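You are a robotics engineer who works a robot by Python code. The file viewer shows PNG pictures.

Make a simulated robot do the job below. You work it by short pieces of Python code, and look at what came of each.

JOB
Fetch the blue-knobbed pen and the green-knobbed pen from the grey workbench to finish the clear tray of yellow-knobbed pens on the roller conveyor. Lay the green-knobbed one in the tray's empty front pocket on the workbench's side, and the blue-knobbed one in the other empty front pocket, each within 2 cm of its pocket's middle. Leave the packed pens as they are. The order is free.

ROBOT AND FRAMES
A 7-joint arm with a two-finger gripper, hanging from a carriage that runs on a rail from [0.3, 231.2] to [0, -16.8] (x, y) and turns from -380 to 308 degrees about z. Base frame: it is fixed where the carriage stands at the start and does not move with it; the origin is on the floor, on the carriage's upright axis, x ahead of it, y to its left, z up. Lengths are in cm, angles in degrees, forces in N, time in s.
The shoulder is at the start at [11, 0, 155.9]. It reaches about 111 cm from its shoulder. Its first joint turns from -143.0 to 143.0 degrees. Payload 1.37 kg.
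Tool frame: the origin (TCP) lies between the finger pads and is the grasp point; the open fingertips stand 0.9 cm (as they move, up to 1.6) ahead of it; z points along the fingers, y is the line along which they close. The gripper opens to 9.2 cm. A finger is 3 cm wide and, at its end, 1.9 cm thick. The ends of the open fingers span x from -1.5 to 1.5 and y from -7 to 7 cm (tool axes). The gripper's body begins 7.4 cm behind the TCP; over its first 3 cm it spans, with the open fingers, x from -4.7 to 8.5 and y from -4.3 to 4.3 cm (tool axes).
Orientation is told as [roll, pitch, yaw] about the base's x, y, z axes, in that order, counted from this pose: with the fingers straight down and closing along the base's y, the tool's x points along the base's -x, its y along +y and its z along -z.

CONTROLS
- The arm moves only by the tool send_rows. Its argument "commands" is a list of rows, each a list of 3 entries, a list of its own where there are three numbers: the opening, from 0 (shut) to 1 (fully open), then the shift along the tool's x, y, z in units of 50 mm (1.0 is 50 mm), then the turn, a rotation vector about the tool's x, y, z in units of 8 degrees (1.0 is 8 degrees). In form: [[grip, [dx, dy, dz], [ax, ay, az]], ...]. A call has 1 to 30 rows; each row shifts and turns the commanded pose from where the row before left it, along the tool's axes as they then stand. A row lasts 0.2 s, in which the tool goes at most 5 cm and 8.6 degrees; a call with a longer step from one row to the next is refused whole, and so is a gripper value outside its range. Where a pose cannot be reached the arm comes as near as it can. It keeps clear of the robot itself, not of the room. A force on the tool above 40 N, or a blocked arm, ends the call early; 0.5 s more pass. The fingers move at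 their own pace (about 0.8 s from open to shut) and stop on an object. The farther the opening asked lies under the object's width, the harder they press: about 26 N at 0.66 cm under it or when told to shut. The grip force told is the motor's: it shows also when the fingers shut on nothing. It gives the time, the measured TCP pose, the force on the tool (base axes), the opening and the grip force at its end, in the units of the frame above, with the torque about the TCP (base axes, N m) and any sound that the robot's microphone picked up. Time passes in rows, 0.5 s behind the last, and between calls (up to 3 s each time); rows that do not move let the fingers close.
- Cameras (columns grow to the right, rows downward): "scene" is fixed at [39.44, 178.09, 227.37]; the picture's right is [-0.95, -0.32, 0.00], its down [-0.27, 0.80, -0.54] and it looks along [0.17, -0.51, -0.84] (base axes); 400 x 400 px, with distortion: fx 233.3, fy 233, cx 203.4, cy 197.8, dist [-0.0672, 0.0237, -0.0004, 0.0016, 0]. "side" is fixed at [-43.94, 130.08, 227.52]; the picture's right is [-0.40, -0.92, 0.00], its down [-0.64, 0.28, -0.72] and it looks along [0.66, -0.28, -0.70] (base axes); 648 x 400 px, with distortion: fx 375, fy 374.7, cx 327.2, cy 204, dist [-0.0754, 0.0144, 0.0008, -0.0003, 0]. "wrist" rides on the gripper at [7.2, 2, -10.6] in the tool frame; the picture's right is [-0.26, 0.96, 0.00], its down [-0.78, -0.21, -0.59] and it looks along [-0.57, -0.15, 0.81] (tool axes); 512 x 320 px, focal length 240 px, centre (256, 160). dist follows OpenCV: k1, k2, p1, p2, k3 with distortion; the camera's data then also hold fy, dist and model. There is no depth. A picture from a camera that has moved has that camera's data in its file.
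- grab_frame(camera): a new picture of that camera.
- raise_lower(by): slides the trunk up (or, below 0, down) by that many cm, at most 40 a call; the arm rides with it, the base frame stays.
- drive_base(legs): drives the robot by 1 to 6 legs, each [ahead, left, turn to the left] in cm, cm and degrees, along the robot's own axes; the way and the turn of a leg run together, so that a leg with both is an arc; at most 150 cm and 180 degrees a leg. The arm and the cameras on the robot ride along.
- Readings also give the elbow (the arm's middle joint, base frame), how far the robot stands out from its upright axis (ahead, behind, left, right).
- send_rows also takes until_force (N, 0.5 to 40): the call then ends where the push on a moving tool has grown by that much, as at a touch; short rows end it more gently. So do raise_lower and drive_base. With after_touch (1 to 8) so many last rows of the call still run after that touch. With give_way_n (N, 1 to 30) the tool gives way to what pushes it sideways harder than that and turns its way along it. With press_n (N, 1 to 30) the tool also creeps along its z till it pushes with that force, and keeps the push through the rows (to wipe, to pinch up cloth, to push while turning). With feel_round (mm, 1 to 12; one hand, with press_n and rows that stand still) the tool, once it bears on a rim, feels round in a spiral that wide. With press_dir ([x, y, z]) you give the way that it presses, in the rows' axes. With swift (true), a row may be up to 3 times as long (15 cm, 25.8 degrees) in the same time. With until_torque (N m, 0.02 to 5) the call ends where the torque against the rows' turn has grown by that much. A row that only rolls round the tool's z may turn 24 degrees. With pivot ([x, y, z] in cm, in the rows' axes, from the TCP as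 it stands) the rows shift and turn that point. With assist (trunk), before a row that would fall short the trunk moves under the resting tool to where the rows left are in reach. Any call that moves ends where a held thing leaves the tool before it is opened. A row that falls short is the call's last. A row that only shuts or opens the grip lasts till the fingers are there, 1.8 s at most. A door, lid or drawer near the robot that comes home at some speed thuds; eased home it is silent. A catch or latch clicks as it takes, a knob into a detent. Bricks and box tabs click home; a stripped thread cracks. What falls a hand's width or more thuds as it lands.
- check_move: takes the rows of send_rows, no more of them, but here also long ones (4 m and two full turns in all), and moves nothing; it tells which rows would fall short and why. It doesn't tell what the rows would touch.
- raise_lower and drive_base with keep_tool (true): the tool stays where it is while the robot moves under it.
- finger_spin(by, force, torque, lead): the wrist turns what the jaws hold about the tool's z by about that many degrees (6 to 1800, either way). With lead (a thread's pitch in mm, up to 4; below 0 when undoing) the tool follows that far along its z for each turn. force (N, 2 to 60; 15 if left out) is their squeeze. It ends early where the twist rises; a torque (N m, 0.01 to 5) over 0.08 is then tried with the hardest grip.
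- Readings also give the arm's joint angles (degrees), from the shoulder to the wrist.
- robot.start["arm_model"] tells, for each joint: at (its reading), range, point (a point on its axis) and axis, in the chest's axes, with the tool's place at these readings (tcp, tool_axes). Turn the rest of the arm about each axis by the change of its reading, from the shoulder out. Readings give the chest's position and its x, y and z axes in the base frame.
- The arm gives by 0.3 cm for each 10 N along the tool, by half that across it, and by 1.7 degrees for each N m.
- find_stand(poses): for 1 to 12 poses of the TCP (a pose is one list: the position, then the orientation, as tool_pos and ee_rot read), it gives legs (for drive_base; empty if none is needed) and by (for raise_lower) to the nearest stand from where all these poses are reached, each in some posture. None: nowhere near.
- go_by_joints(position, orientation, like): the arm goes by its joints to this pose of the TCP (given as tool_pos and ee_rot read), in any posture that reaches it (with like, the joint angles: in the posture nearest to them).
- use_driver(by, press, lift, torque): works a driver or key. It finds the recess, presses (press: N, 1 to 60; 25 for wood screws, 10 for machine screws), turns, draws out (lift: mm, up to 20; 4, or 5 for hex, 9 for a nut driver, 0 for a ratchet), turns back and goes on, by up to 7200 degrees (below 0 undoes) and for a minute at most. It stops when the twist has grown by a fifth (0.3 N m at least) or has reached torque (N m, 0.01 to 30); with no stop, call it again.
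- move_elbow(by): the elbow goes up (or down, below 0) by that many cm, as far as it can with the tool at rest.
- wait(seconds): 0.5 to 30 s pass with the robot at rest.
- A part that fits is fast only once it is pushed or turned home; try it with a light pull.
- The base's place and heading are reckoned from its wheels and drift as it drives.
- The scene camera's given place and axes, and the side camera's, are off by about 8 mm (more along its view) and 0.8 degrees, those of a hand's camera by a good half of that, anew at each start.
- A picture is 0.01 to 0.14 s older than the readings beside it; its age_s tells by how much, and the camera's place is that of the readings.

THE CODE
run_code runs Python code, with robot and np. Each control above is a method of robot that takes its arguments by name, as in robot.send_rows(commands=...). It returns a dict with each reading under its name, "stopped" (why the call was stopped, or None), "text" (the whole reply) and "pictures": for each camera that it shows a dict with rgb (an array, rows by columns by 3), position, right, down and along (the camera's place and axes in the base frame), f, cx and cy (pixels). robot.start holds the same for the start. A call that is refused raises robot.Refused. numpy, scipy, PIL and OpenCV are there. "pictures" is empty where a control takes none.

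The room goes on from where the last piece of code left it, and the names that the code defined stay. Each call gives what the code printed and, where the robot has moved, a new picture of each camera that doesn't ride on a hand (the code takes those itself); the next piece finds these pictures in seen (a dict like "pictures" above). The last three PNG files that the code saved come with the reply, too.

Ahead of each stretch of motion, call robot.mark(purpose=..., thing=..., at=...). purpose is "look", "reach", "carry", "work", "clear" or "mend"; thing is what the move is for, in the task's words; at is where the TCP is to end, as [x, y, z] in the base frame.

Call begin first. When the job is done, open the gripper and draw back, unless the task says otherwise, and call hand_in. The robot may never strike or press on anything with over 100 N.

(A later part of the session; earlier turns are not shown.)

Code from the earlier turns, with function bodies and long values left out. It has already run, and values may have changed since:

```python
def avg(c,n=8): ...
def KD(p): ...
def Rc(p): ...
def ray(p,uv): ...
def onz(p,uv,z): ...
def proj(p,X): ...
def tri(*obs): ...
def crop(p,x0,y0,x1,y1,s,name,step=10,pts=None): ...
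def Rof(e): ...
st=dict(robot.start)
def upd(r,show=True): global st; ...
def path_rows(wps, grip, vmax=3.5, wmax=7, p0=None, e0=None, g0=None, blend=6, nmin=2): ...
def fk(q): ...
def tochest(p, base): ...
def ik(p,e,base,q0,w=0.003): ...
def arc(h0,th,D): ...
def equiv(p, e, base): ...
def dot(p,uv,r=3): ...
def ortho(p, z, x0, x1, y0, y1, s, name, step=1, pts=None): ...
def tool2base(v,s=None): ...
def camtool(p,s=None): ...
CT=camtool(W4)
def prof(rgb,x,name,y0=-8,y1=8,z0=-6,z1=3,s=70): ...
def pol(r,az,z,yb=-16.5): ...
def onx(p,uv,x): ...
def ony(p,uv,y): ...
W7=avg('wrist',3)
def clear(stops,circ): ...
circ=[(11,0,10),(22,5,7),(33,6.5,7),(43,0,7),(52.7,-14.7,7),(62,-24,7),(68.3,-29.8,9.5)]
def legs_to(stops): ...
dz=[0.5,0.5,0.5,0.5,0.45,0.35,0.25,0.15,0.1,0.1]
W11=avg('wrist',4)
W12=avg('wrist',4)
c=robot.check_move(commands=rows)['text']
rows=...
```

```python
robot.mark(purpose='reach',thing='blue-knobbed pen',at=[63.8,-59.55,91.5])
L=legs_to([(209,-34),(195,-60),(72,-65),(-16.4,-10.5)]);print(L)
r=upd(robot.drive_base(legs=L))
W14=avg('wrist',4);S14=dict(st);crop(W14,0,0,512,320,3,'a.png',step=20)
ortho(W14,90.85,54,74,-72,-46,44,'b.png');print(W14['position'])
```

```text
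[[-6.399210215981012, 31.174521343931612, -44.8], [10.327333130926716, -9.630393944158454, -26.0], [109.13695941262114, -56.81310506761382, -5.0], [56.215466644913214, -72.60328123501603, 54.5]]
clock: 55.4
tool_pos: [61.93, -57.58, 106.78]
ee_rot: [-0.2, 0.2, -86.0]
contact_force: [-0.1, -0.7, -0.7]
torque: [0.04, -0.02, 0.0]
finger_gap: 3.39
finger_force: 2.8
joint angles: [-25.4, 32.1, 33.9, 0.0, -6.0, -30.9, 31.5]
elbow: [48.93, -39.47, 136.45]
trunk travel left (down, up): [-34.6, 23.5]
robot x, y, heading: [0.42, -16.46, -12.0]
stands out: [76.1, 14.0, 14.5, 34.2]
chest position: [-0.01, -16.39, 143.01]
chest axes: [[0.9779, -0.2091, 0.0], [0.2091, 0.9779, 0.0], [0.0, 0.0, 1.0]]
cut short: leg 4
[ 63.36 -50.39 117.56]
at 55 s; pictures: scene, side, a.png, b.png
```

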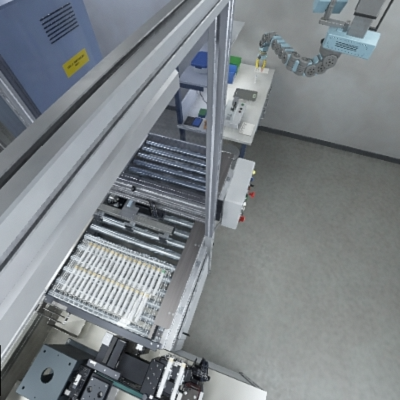

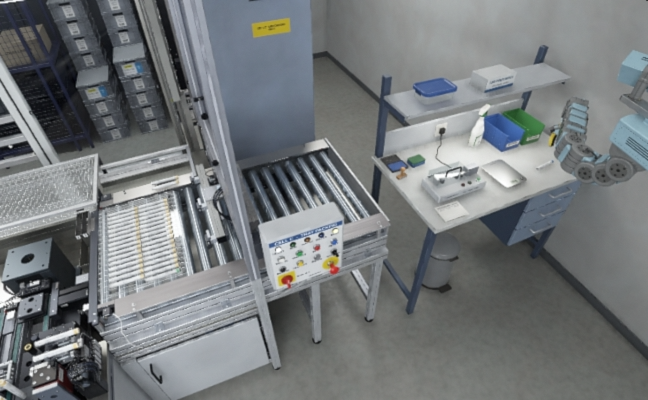

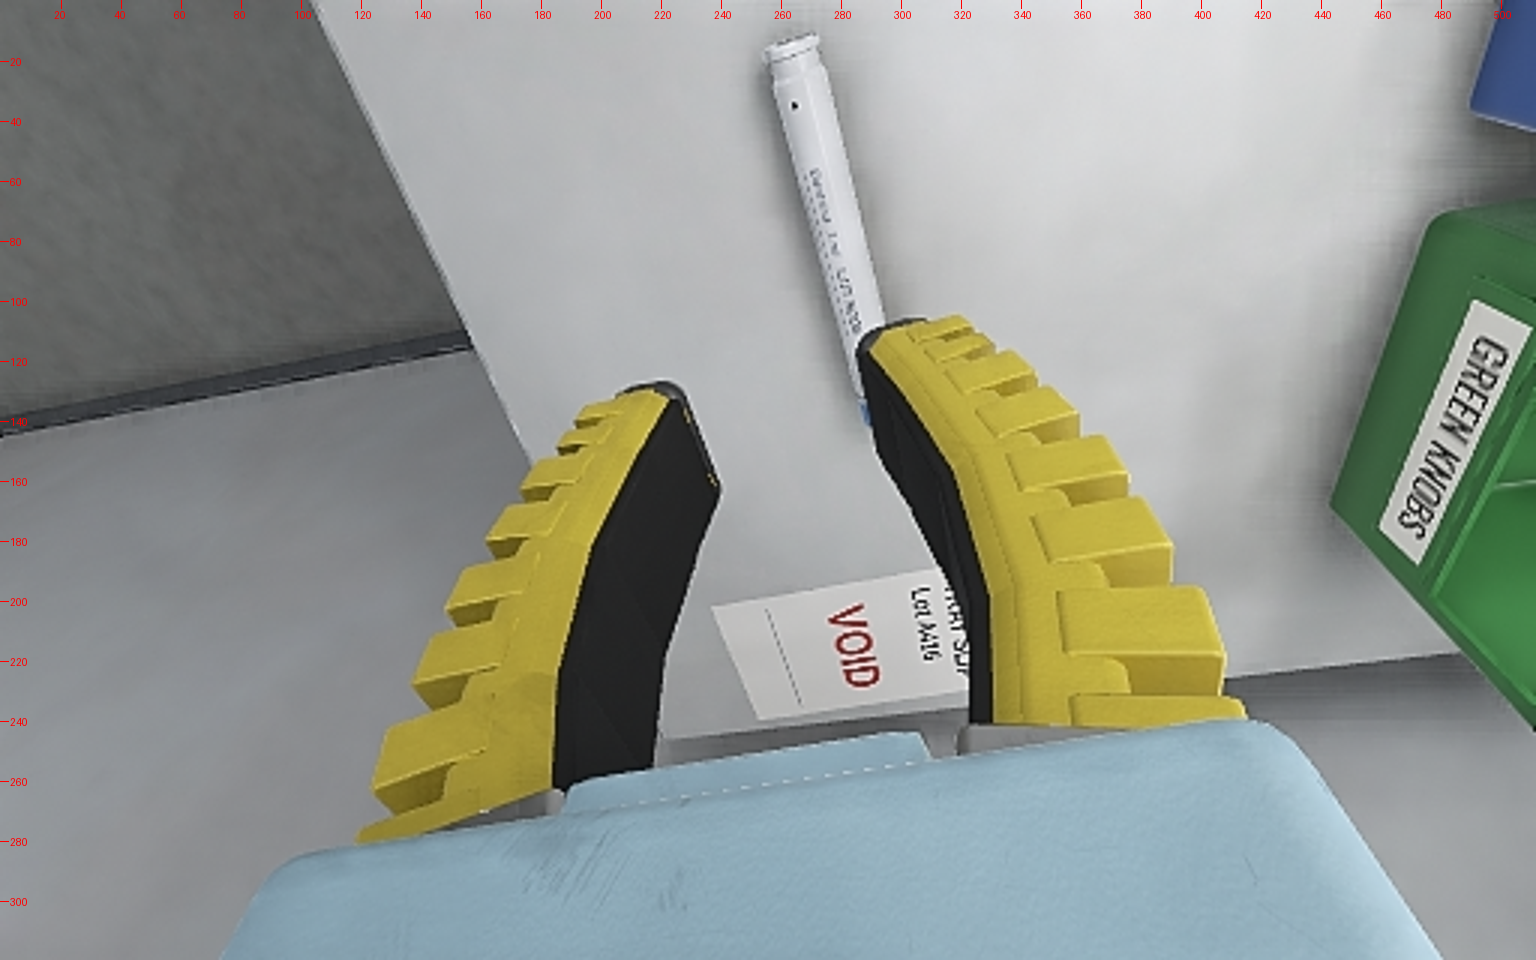

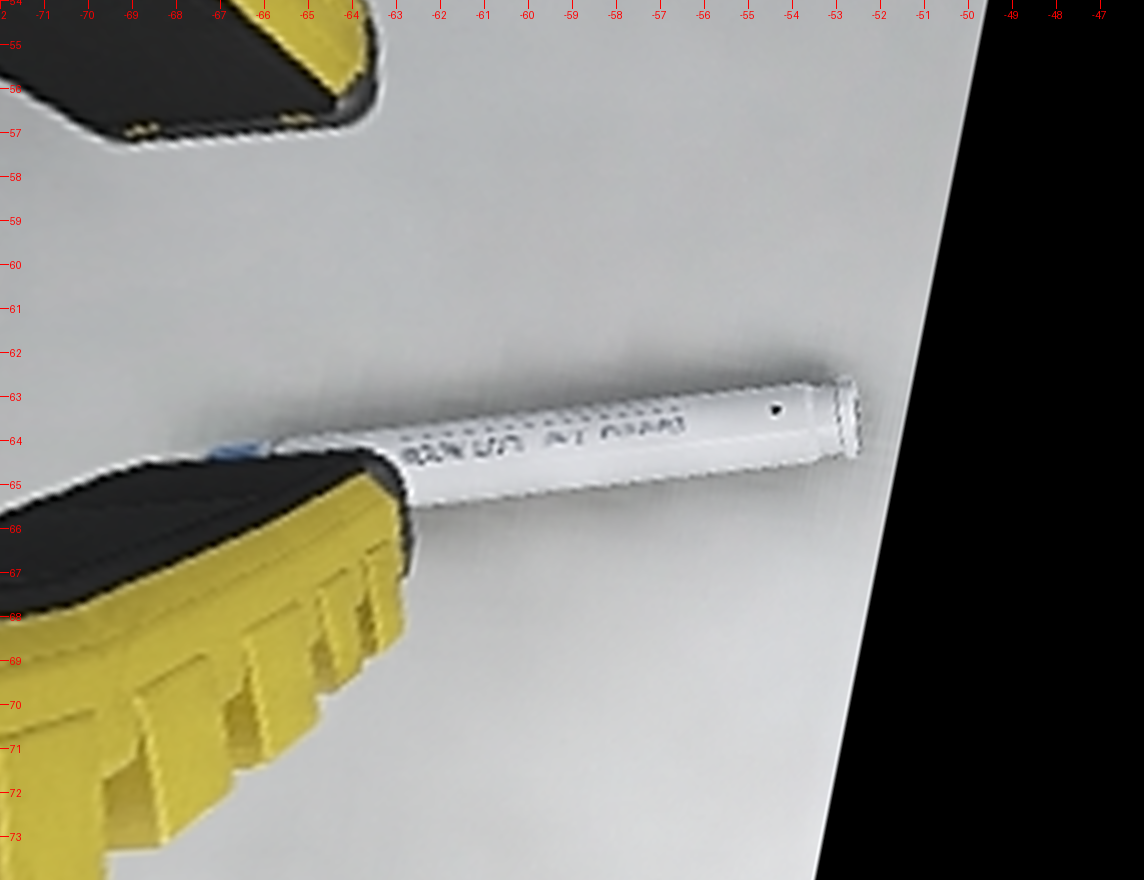

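```python
robot.mark(purpose='reach',thing='blue-knobbed pen',at=[63.9,-59.9,91.5])
rows=path_rows([([63.9,-59.9,93.4],[0,0,-83.5])],0.31,vmax=3)
c=robot.check_move(commands=rows+[[0.31,[0,0,0.45],[0,0,0]]])['text'];print(c)
if 'every row' in c:
    r=upd(robot.send_rows(commands=rows))
    W15=avg('wrist',4);S15=dict(st);crop(W15,100,0,430,290,4,'a.png',step=20)
    q=dict(CT);q['rgb']=W15['rgb']
    ortho(q,st['tool_pos'][2]-90.9,-10,9,-5,6,56,'b.png')
    q['rgb']=W7['rgb'];ortho(q,0.65,-10,9,-5,6,56,'c.png')
```

```text
every row is in reach
clock: 57.3
tool_pos: [63.91, -60.04, 93.5]
ee_rot: [0.0, 0.2, -83.5]
contact_force: [0.4, -0.6, -0.9]
torque: [0.02, -0.04, 0.0]
finger_gap: 3.01
finger_force: 3.1
joint angles: [-4.0, 27.7, 20.0, -1.7, 4.6, -26.1, 34.8]
elbow: [50.04, -44.46, 127.8]
joints allow a turn about the tool's z of: [130.0, -210.0]
trunk travel left (down, up): [-34.6, 23.5]
robot x, y, heading: [0.42, -16.5, -12.0]
stands out: [78.5, 14.0, 10.0, 35.9]
chest position: [-0.01, -16.43, 143.01]
chest axes: [[0.9779, -0.209, 0.0], [0.209, 0.9779, 0.0], [0.0, 0.0, 1.0]]
at 57 s; pictures: scene, side, a.png, b.png, c.png
```

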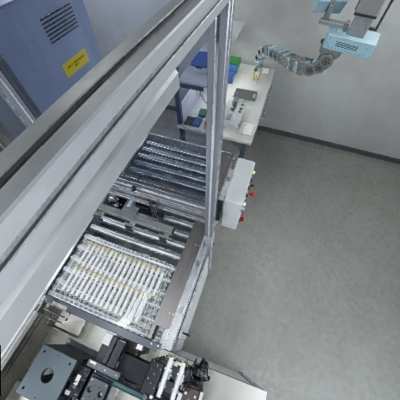

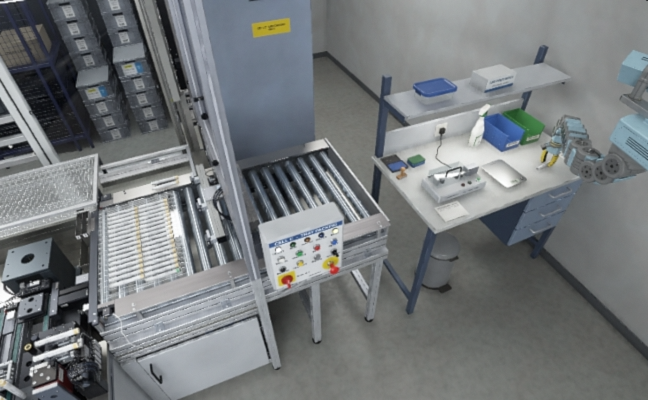

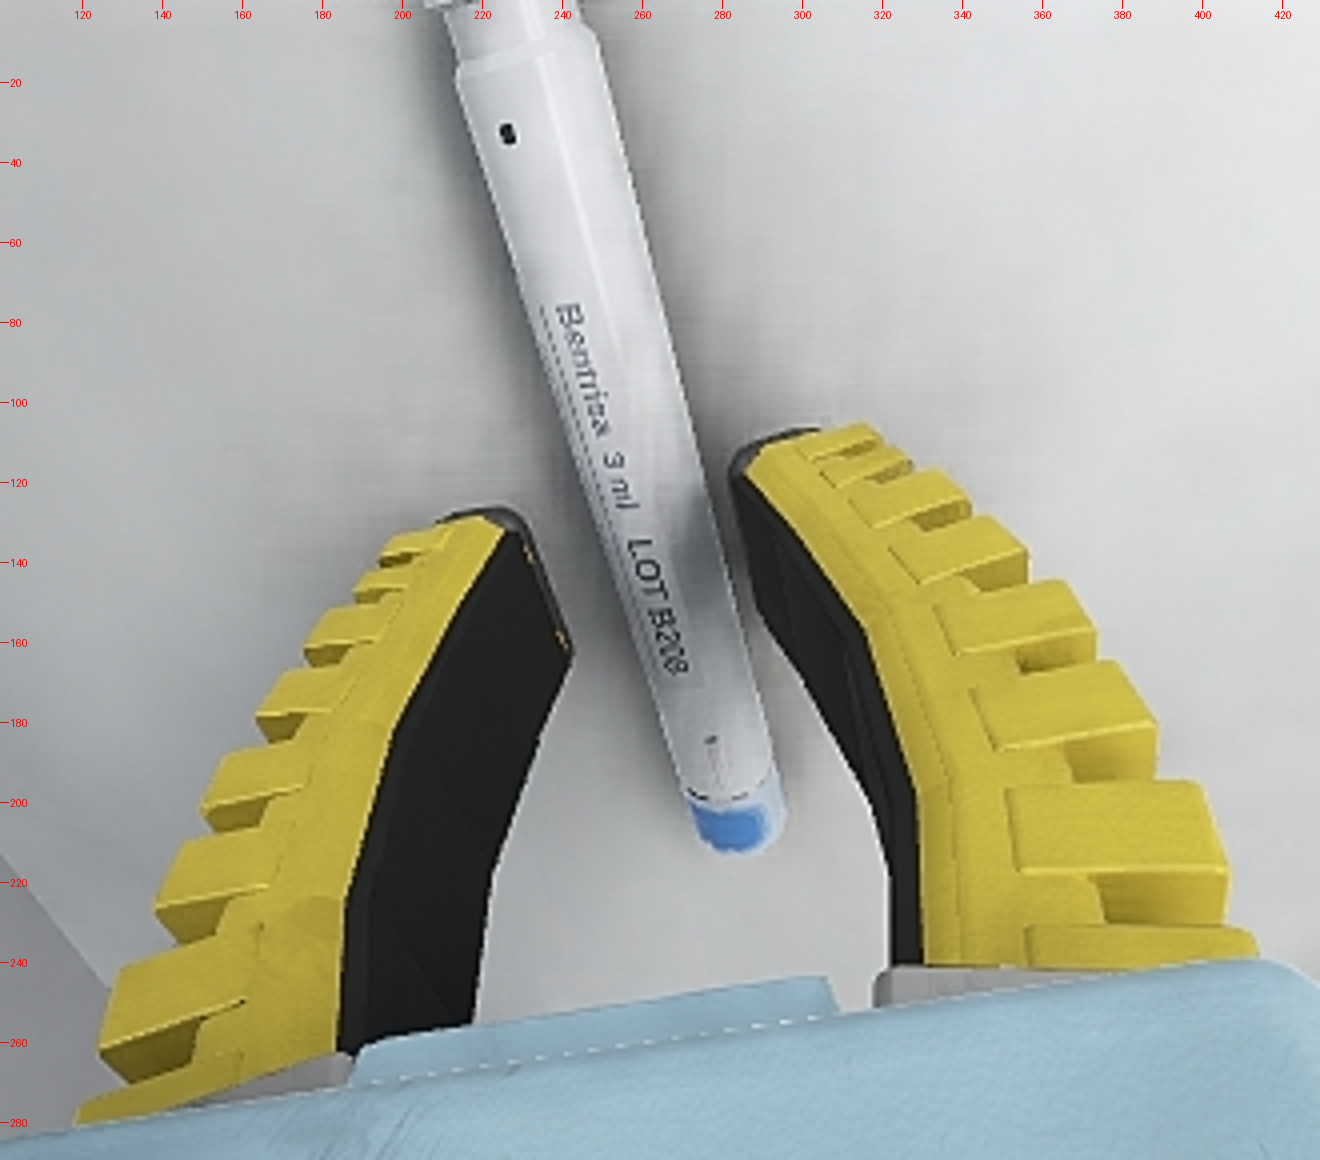

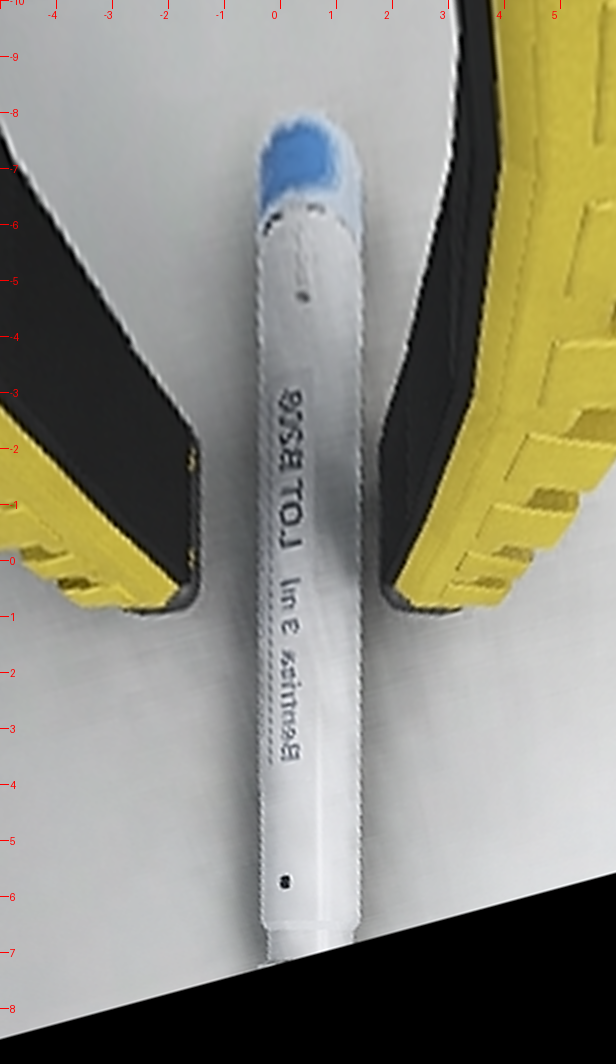

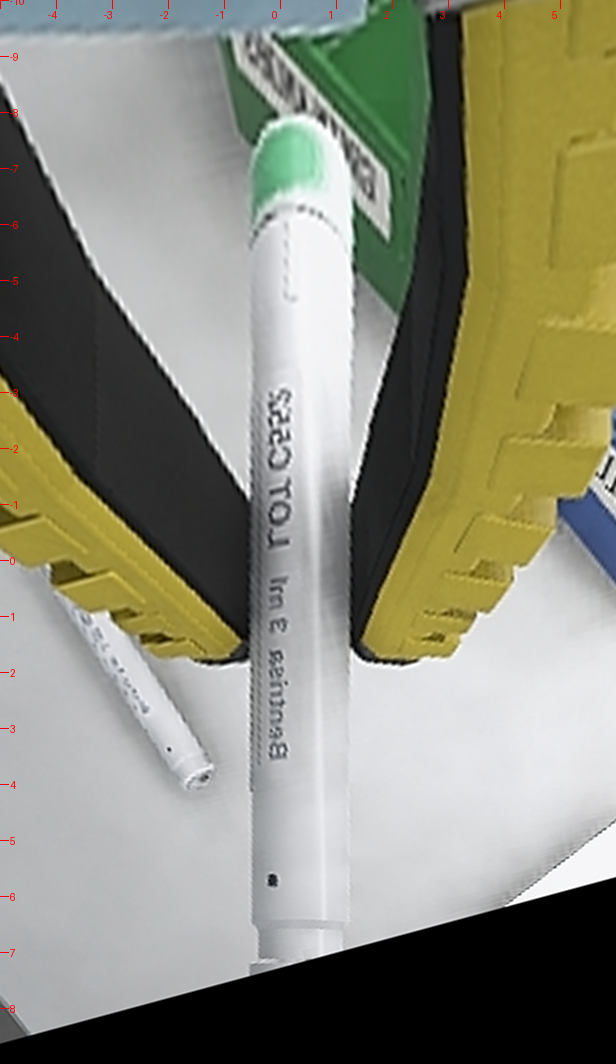

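```python
rows=[[0.31,[0,0.01,0.098],[0,0,0]]]*3+[[0.31,[0,0,0.05],[0,0,0]]]+[[0.31,[0,0,0.02],[0,0,0]]]*5
rows+=[[0.25,[0,0,0.016],[0,0,0]],[0.19,[0,0,0.016],[0,0,0]],[0.11,[0,0,0],[0,0,0]]]
r=upd(robot.send_rows(commands=rows,until_force=2.5,after_touch=3))
W16=avg('wrist',3);crop(W16,100,0,430,290,4,'a.png',step=20)
```

```text
clock: 60.9
tool_pos: [64.11, -59.84, 91.54]
ee_rot: [0.1, 0.1, -83.6]
contact_force: [-0.3, 1.2, 5.2]
torque: [0.04, 0.04, 0.02]
finger_gap: 1.56
finger_force: 16.8
joint angles: [-1.2, 26.8, 17.9, -1.2, 5.9, -25.8, 36.1]
elbow: [50.01, -44.65, 125.92]
joints allow a turn about the tool's z of: [130.0, -220.0]
a touch in row 9; it went on from row 10
trunk travel left (down, up): [-34.6, 23.5]
robot x, y, heading: [0.42, -16.5, -12.0]
stands out: [78.6, 14.0, 10.0, 35.8]
chest position: [0.0, -16.44, 143.01]
chest axes: [[0.9779, -0.209, 0.0002], [0.209, 0.9779, 0.0], [-0.0002, 0.0001, 1.0]]
at 61 s; pictures: scene, side, a.png
```

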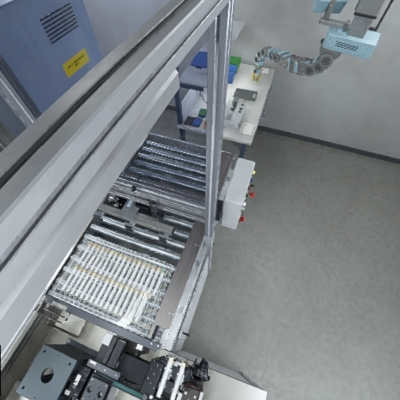

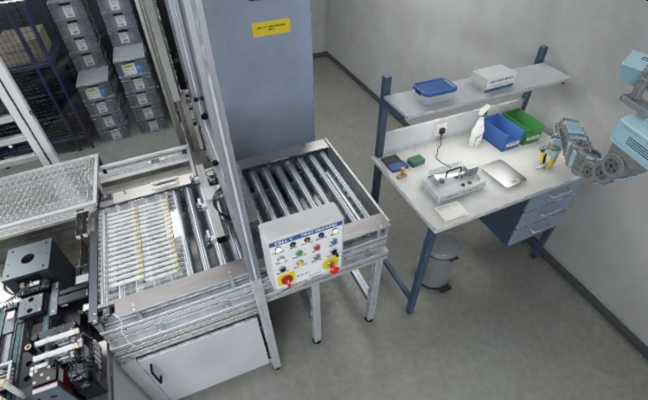

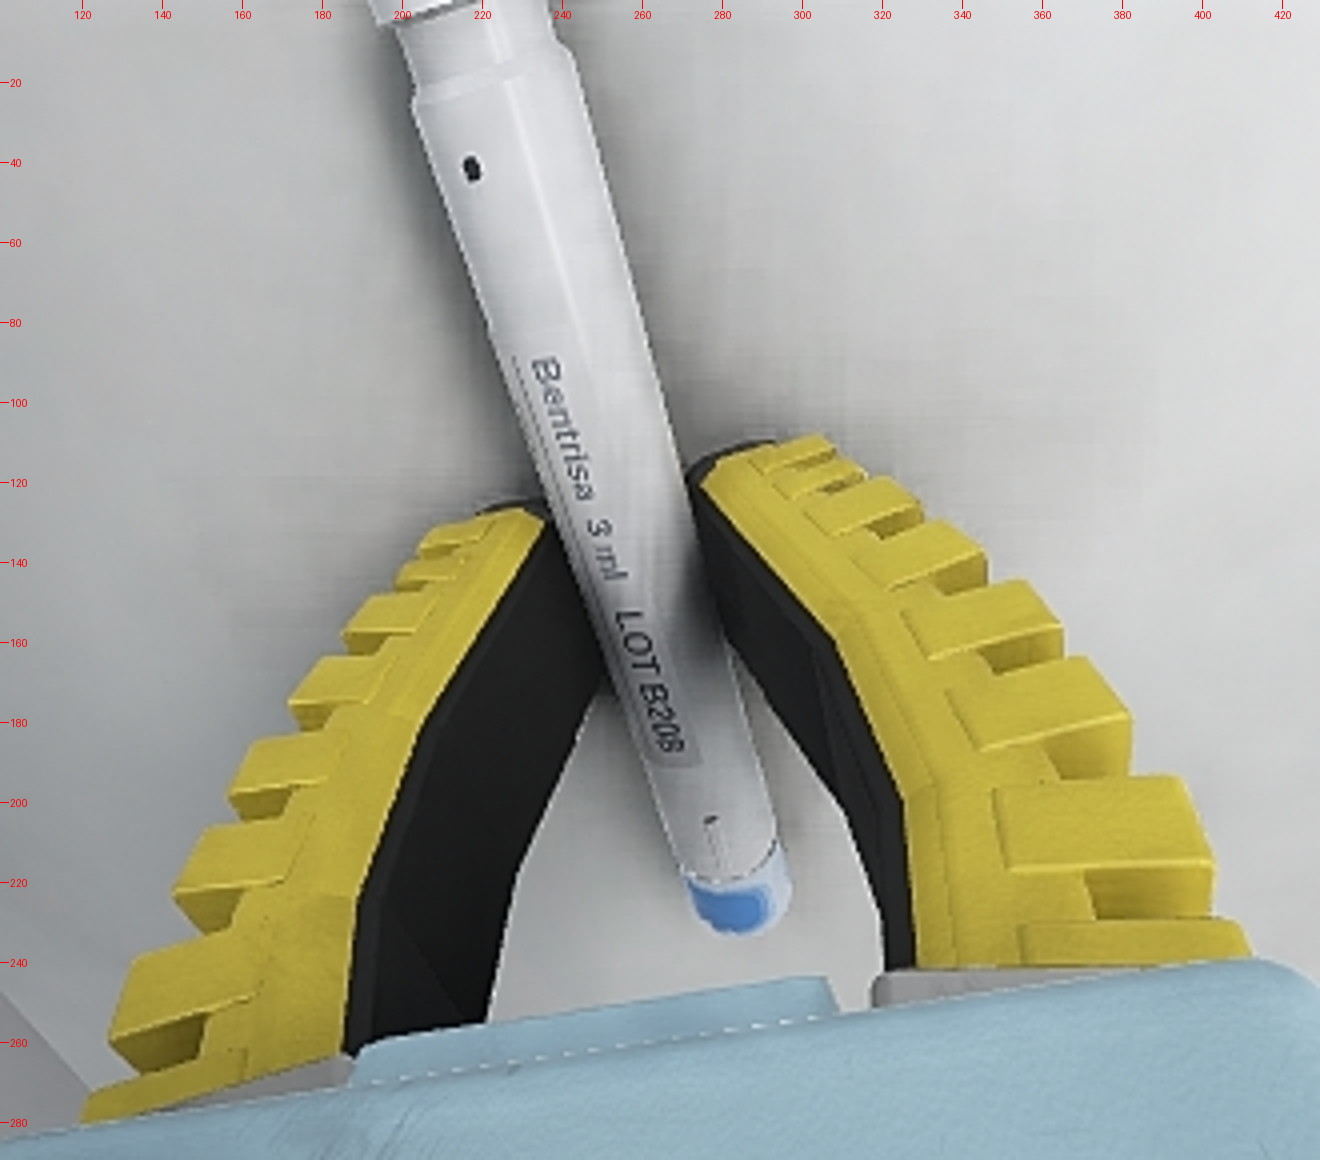

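```python
robot.mark(purpose='carry',thing='blue-knobbed pen',at=[72.6,174.7,95.2])
rows=path_rows([([64.0,-59.85,95],[0,0,-83.6]),([60.6,-59.8,107],[0,0,-112])],0.11,blend=1.5,vmax=2.8)
c=robot.check_move(commands=rows)['text'];print(c)
stops=[(72,-64),(195,-59),(209,-33),(194.5,10)]
print(clear([(-16.5,-12)]+stops,circ))
if 'every row' in c:
    r=upd(robot.send_rows(commands=rows))
    W17=robot.grab_frame(camera='wrist')['pictures']['wrist'];d=dot(W17,(217.5,41.5),6);print(d)
    if not r['stopped'] and st['finger_gap']>1.35 and st['finger_force']>10 and abs(d[1]-41.5)<3:
        r=upd(robot.drive_base(legs=legs_to(stops)))
    W18=avg('wrist',4);S18=dict(st);crop(W18,0,0,512,320,3,'a.png',step=20)
    ortho(W18,92.4,62,88,158,188,42,'b.png');print(W18['position'])
```

```text
every row is in reach
({'post': 12.3, 'box': 9.9, 'estop': 6.0, 'glass': 14.8}, [(3, -2), (10, 121), (41, 147), (72, 177)])
clock: 62.9
tool_pos: [60.39, -59.89, 106.86]
ee_rot: [0.0, -0.2, -111.8]
contact_force: [1.0, -0.6, -0.2]
torque: [-0.03, 0.02, 0.0]
finger_gap: 1.45
finger_force: 14.1
joint angles: [-23.1, 31.7, 33.8, 0.4, -4.6, -31.2, 55.0]
elbow: [48.16, -40.82, 136.45]
joints allow a turn about the tool's z of: [110.0, -230.0]
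trunk travel left (down, up): [-34.6, 23.5]
robot x, y, heading: [0.42, -16.5, -12.0]
stands out: [75.0, 14.0, 13.7, 36.6]
chest position: [-0.01, -16.43, 143.01]
chest axes: [[0.9779, -0.209, 0.0], [0.209, 0.9779, 0.0], [0.0, 0.0, 1.0]]
(np.float64(217.4813446179521), np.float64(41.79997615925617))
clock: 76.9
tool_pos: [72.8, 178.23, 106.93]
ee_rot: [0.1, -0.2, -89.1]
contact_force: [0.1, 0.4, -0.2]
torque: [-0.03, -0.01, 0.0]
finger_gap: 1.45
finger_force: 14.2
joint angles: [-23.0, 31.7, 33.8, 0.4, -4.6, -31.2, 55.0]
elbow: [54.15, 190.71, 136.29]
trunk travel left (down, up): [-34.6, 23.5]
robot x, y, heading: [0.28, 195.15, 10.8]
stands out: [75.0, 14.0, 13.7, 36.6]
chest position: [0.16, 194.96, 142.93]
chest axes: [[0.9827, 0.1854, 0.0001], [-0.1854, 0.9827, 0.0], [-0.0001, 0.0, 1.0]]
cut short: leg 1
[ 74.48 185.44 117.47]
at 77 s; pictures: scene, side, a.png, b.png
```

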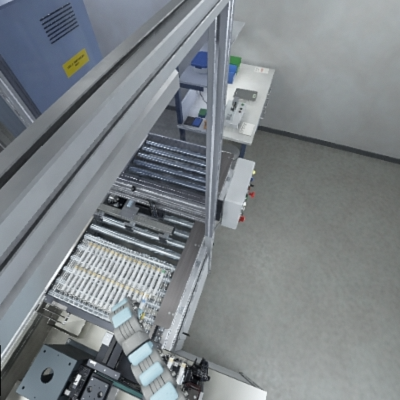

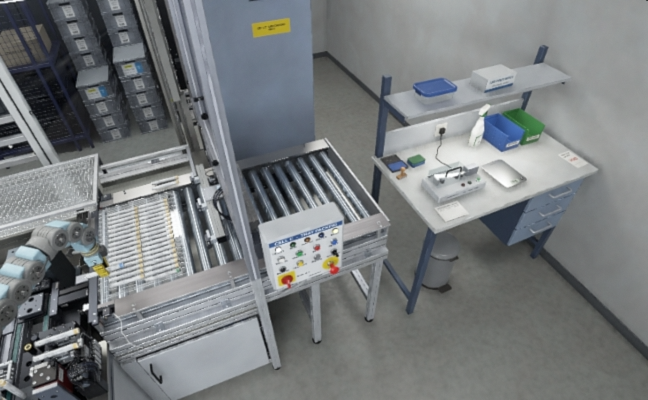

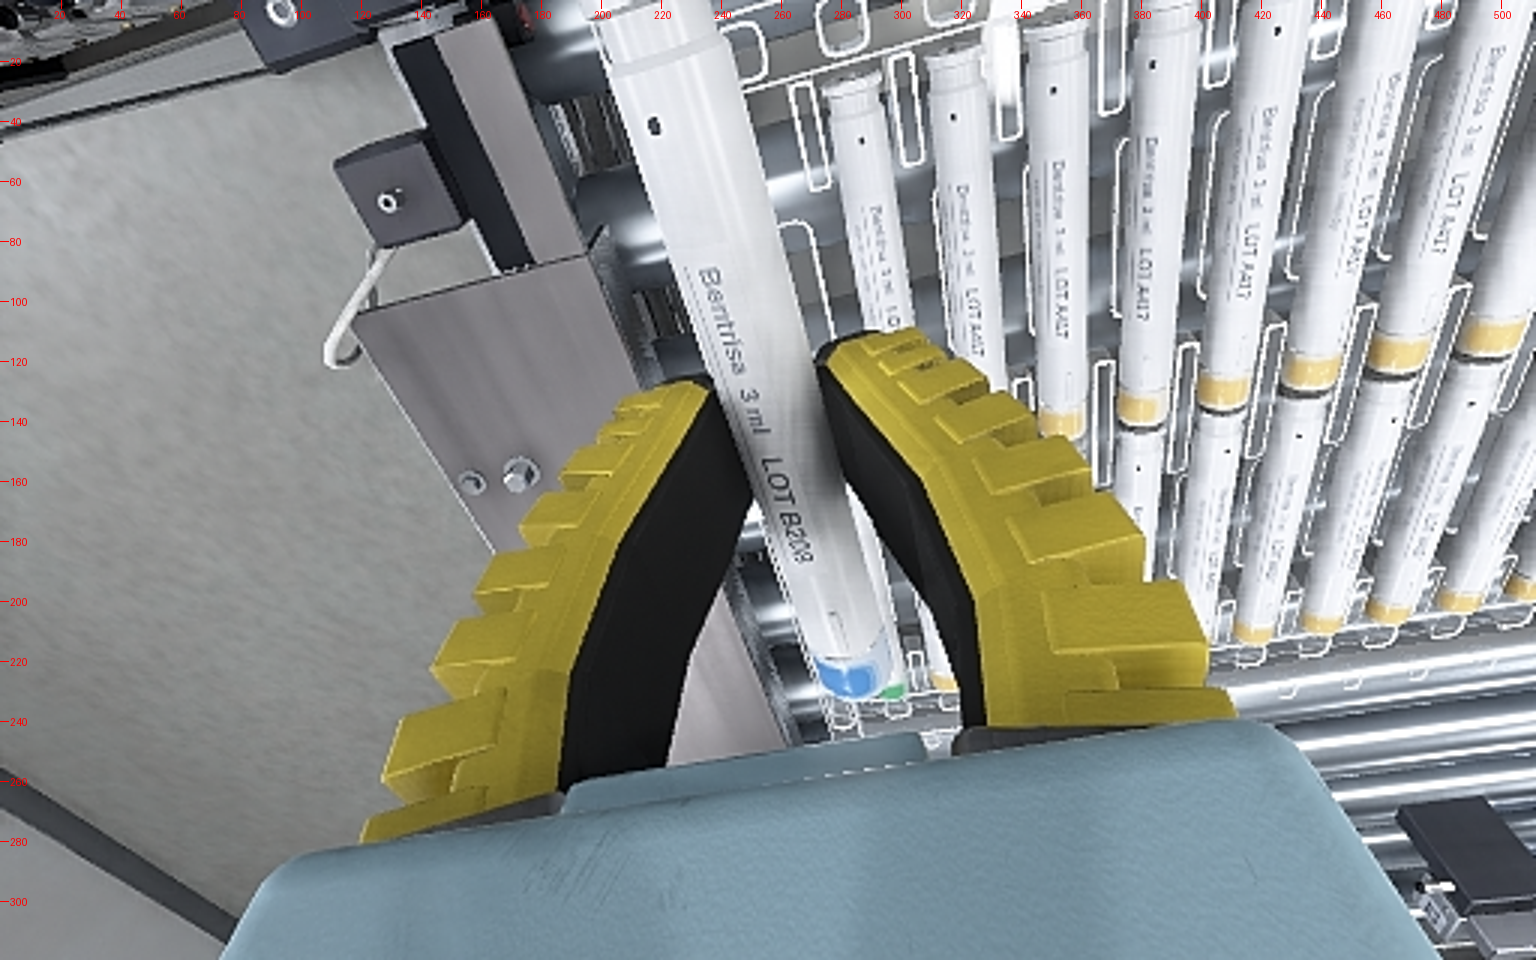

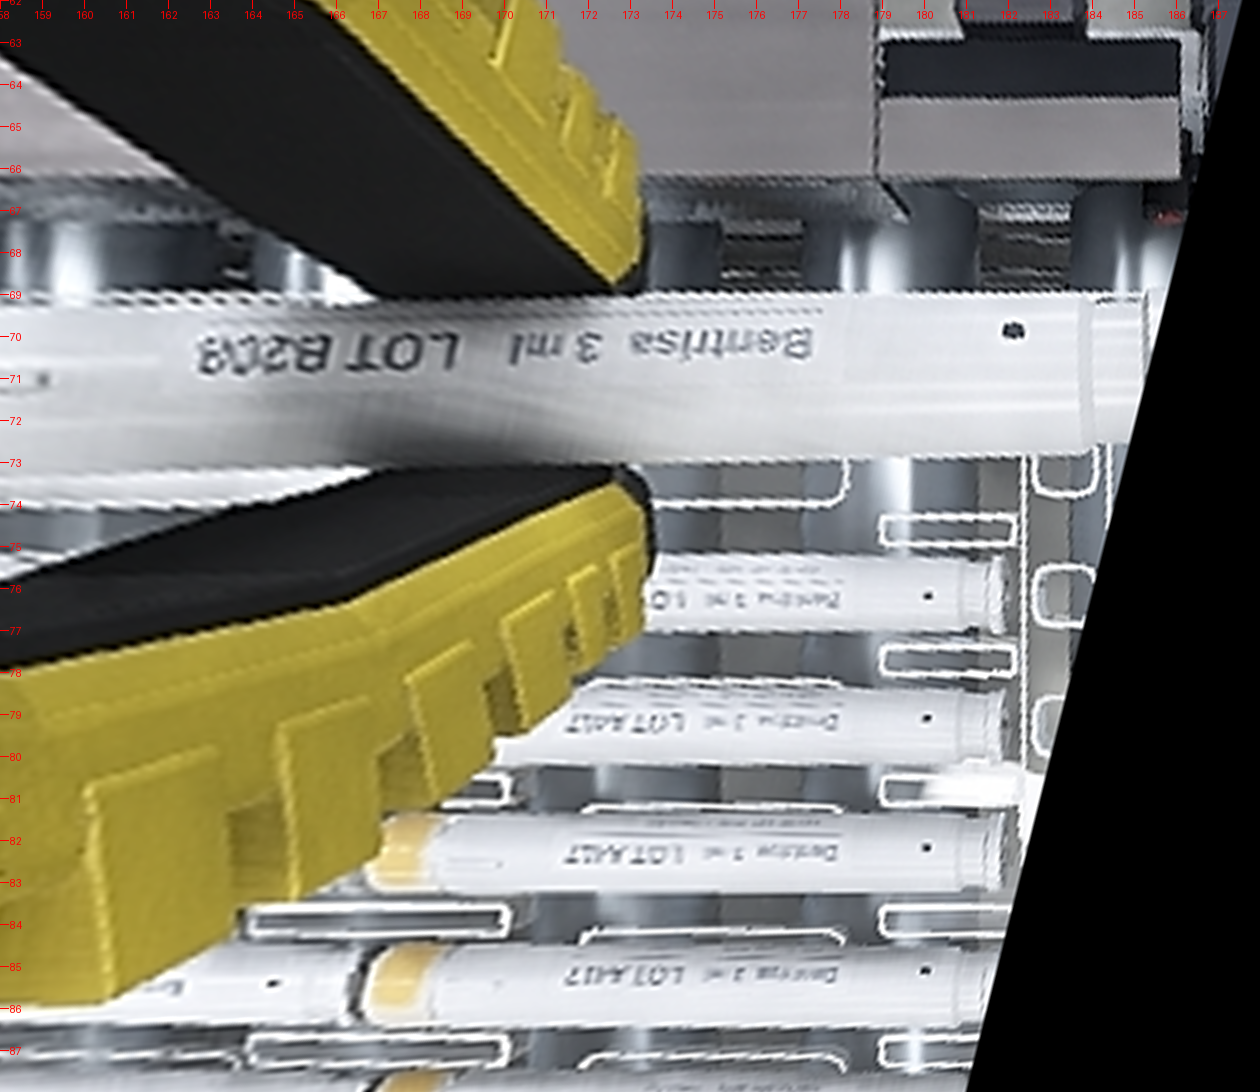

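```python
robot.mark(purpose='carry',thing='blue-knobbed pen',at=[72.65,174.5,95.15])
rows=path_rows([([72.65,174.5,96.3],[0,0,-90])],0.11,vmax=2.5)
c=robot.check_move(commands=rows)['text'];print(c)
if 'every row' in c:
    r=upd(robot.send_rows(commands=rows))
    W19=avg('wrist',4);S19=dict(st);crop(W19,100,0,430,290,4,'a.png',step=20)
    ortho(W19,92.4,66,86,161,183,54,'b.png');print(W19['position'])
    print('held dot',onz(W19,dot(W19,(217.5,41.5),6),st['tool_pos'][2]+0.17))
    uv=proj(W19,[76.15,180.28,93.28])[0];print('nb dot',uv,onz(W19,dot(W19,uv,min(7,int(uv[1]))),93.28))
```

```text
every row is in reach
clock: 78.7
tool_pos: [72.67, 174.4, 96.19]
ee_rot: [0.0, 0.2, -90.0]
contact_force: [0.0, -1.1, 0.0]
torque: [0.0, -0.01, -0.01]
finger_gap: 1.45
finger_force: 14.4
joint angles: [-9.2, 29.2, 27.0, -2.6, 1.9, -26.1, 55.8]
elbow: [54.95, 186.53, 130.62]
joints allow a turn about the tool's z of: [110.0, -240.0]
trunk travel left (down, up): [-34.6, 23.5]
robot x, y, heading: [0.28, 195.13, 10.8]
stands out: [74.1, 14.0, 10.0, 40.3]
chest position: [0.15, 194.94, 142.93]
chest axes: [[0.9826, 0.1858, 0.0], [-0.1858, 0.9826, 0.0], [0.0, 0.0, 1.0]]
[ 74.51 181.66 106.81]
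held dot [ 72.55 180.34  96.36]
nb dot [297.06   9.03] [ 76.13 180.17  93.28]
at 79 s; pictures: scene, side, a.png, b.png
```

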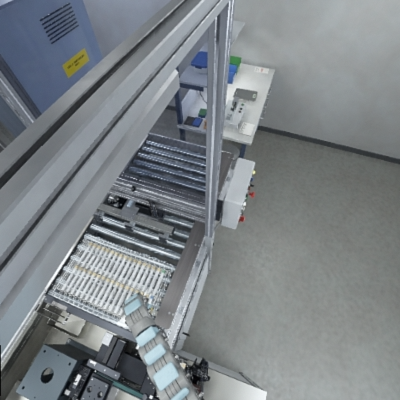

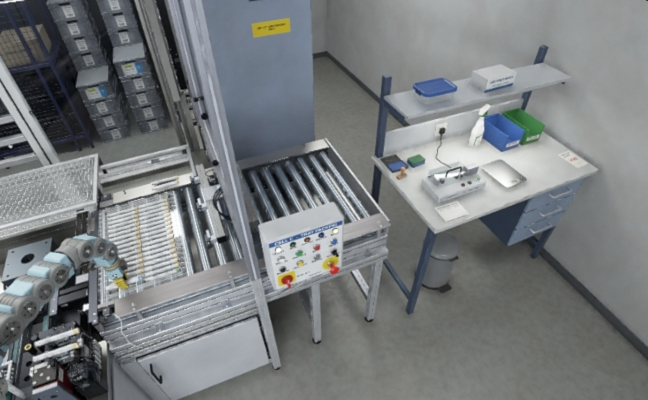

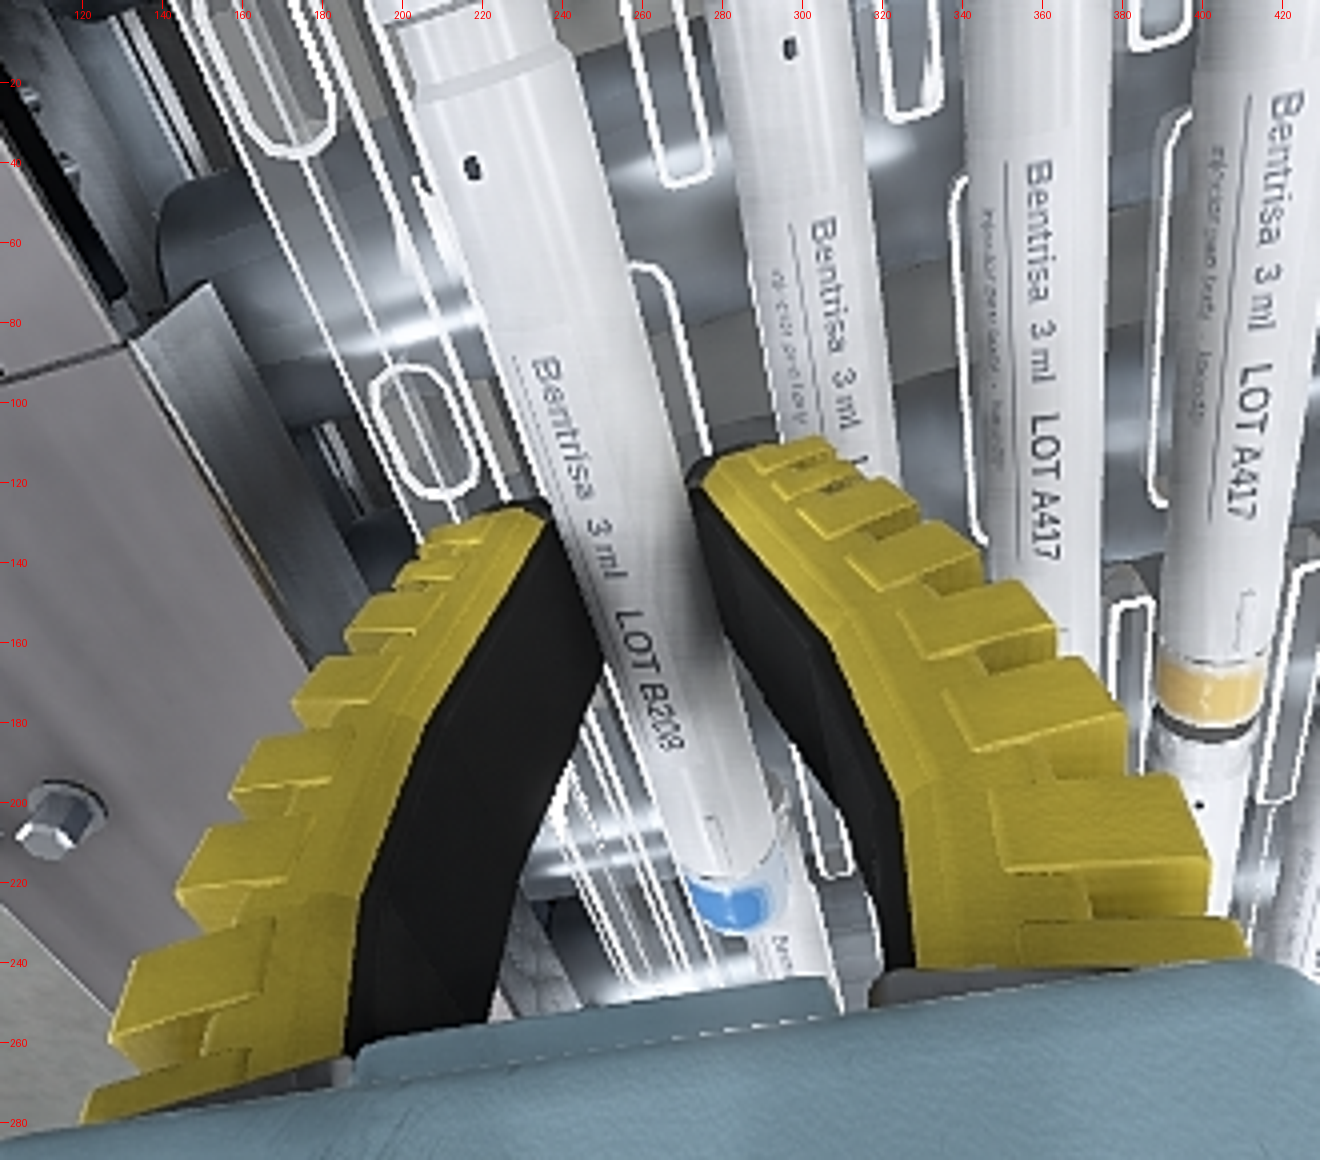

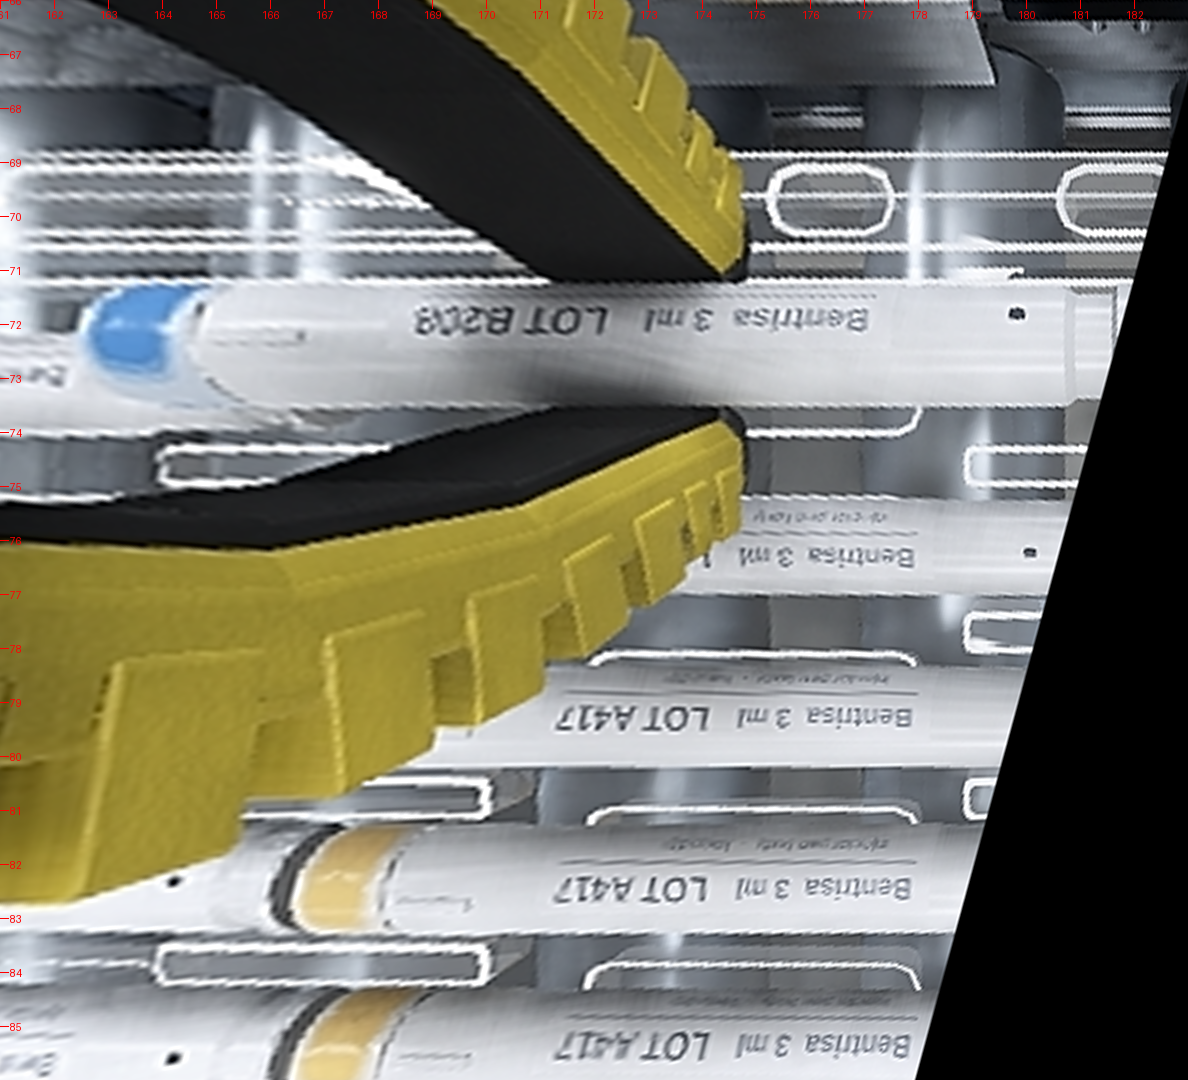

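```python
rows=[[0.11,[-0.008,0.014,0.08],[0,0,0]],[0.11,[-0.007,0.012,0.065],[0,0,0]],[0.11,[-0.005,0.008,0.04],[0,0,0]],[0.11,[0,0,0.02],[0,0,0]]]
r=upd(robot.send_rows(commands=rows,until_force=2.5))
W20=avg('wrist',3);ortho(W20,92.4,66,86,161,183,54,'a.png')
hd=onz(W20,dot(W20,(217.5,41.5),6),st['tool_pos'][2]+0.17)
uv=proj(W20,[76.13,180.17,93.28])[0];nd=onz(W20,dot(W20,uv,min(7,int(uv[1]))),93.28);print(hd,nd,hd-nd)
if abs(hd[0]-nd[0]+3.39)<0.2 and abs(hd[1]-nd[1])<0.25:
    robot.mark(purpose='clear',thing='blue-knobbed pen',at=[72.8,174.3,95.25])
    r=upd(robot.send_rows(commands=[[0.26,[0,0,-0.015],[0,0,0]],[0.26,[0,0,0],[0,0,0]]]))
    W21=avg('wrist',4);crop(W21,100,0,430,290,4,'b.png',step=20);ortho(W21,92.4,66,86,161,183,54,'c.png')
```

```text
clock: 79.8
tool_pos: [72.75, 174.52, 95.24]
ee_rot: [0.0, 0.2, -90.0]
contact_force: [-0.6, 0.6, -0.8]
torque: [0.0, -0.03, -0.01]
finger_gap: 1.45
finger_force: 14.0
joint angles: [-7.6, 28.8, 25.8, -2.6, 2.8, -25.9, 56.3]
elbow: [55.56, 186.35, 129.76]
joints allow a turn about the tool's z of: [110.0, -240.0]
trunk travel left (down, up): [-34.6, 23.5]
robot x, y, heading: [0.28, 195.13, 10.8]
stands out: [74.4, 14.0, 10.0, 40.3]
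chest position: [0.15, 194.94, 142.93]
chest axes: [[0.9826, 0.1858, 0.0], [-0.1858, 0.9826, 0.0], [0.0, 0.0, 1.0]]
[ 72.68 180.43  95.41] [ 75.99 180.19  93.28] [-3.31  0.25  2.13]
clock: 80.5
tool_pos: [72.73, 174.52, 95.28]
ee_rot: [0.0, 0.2, -90.0]
contact_force: [-0.1, 0.1, 0.2]
torque: [-0.02, 0.04, 0.03]
finger_gap: 2.48
finger_force: 3.0
joint angles: [-7.7, 28.9, 25.9, -2.6, 2.8, -25.9, 56.3]
elbow: [55.45, 186.35, 129.86]
joints allow a turn about the tool's z of: [110.0, -240.0]
trunk travel left (down, up): [-34.6, 23.5]
robot x, y, heading: [0.28, 195.13, 10.8]
stands out: [74.3, 14.0, 10.0, 40.3]
chest position: [0.15, 194.94, 142.93]
chest axes: [[0.9826, 0.1858, 0.0], [-0.1858, 0.9826, 0.0], [0.0, 0.0, 1.0]]
at 81 s; pictures: scene, side, a.png, b.png, c.png
```

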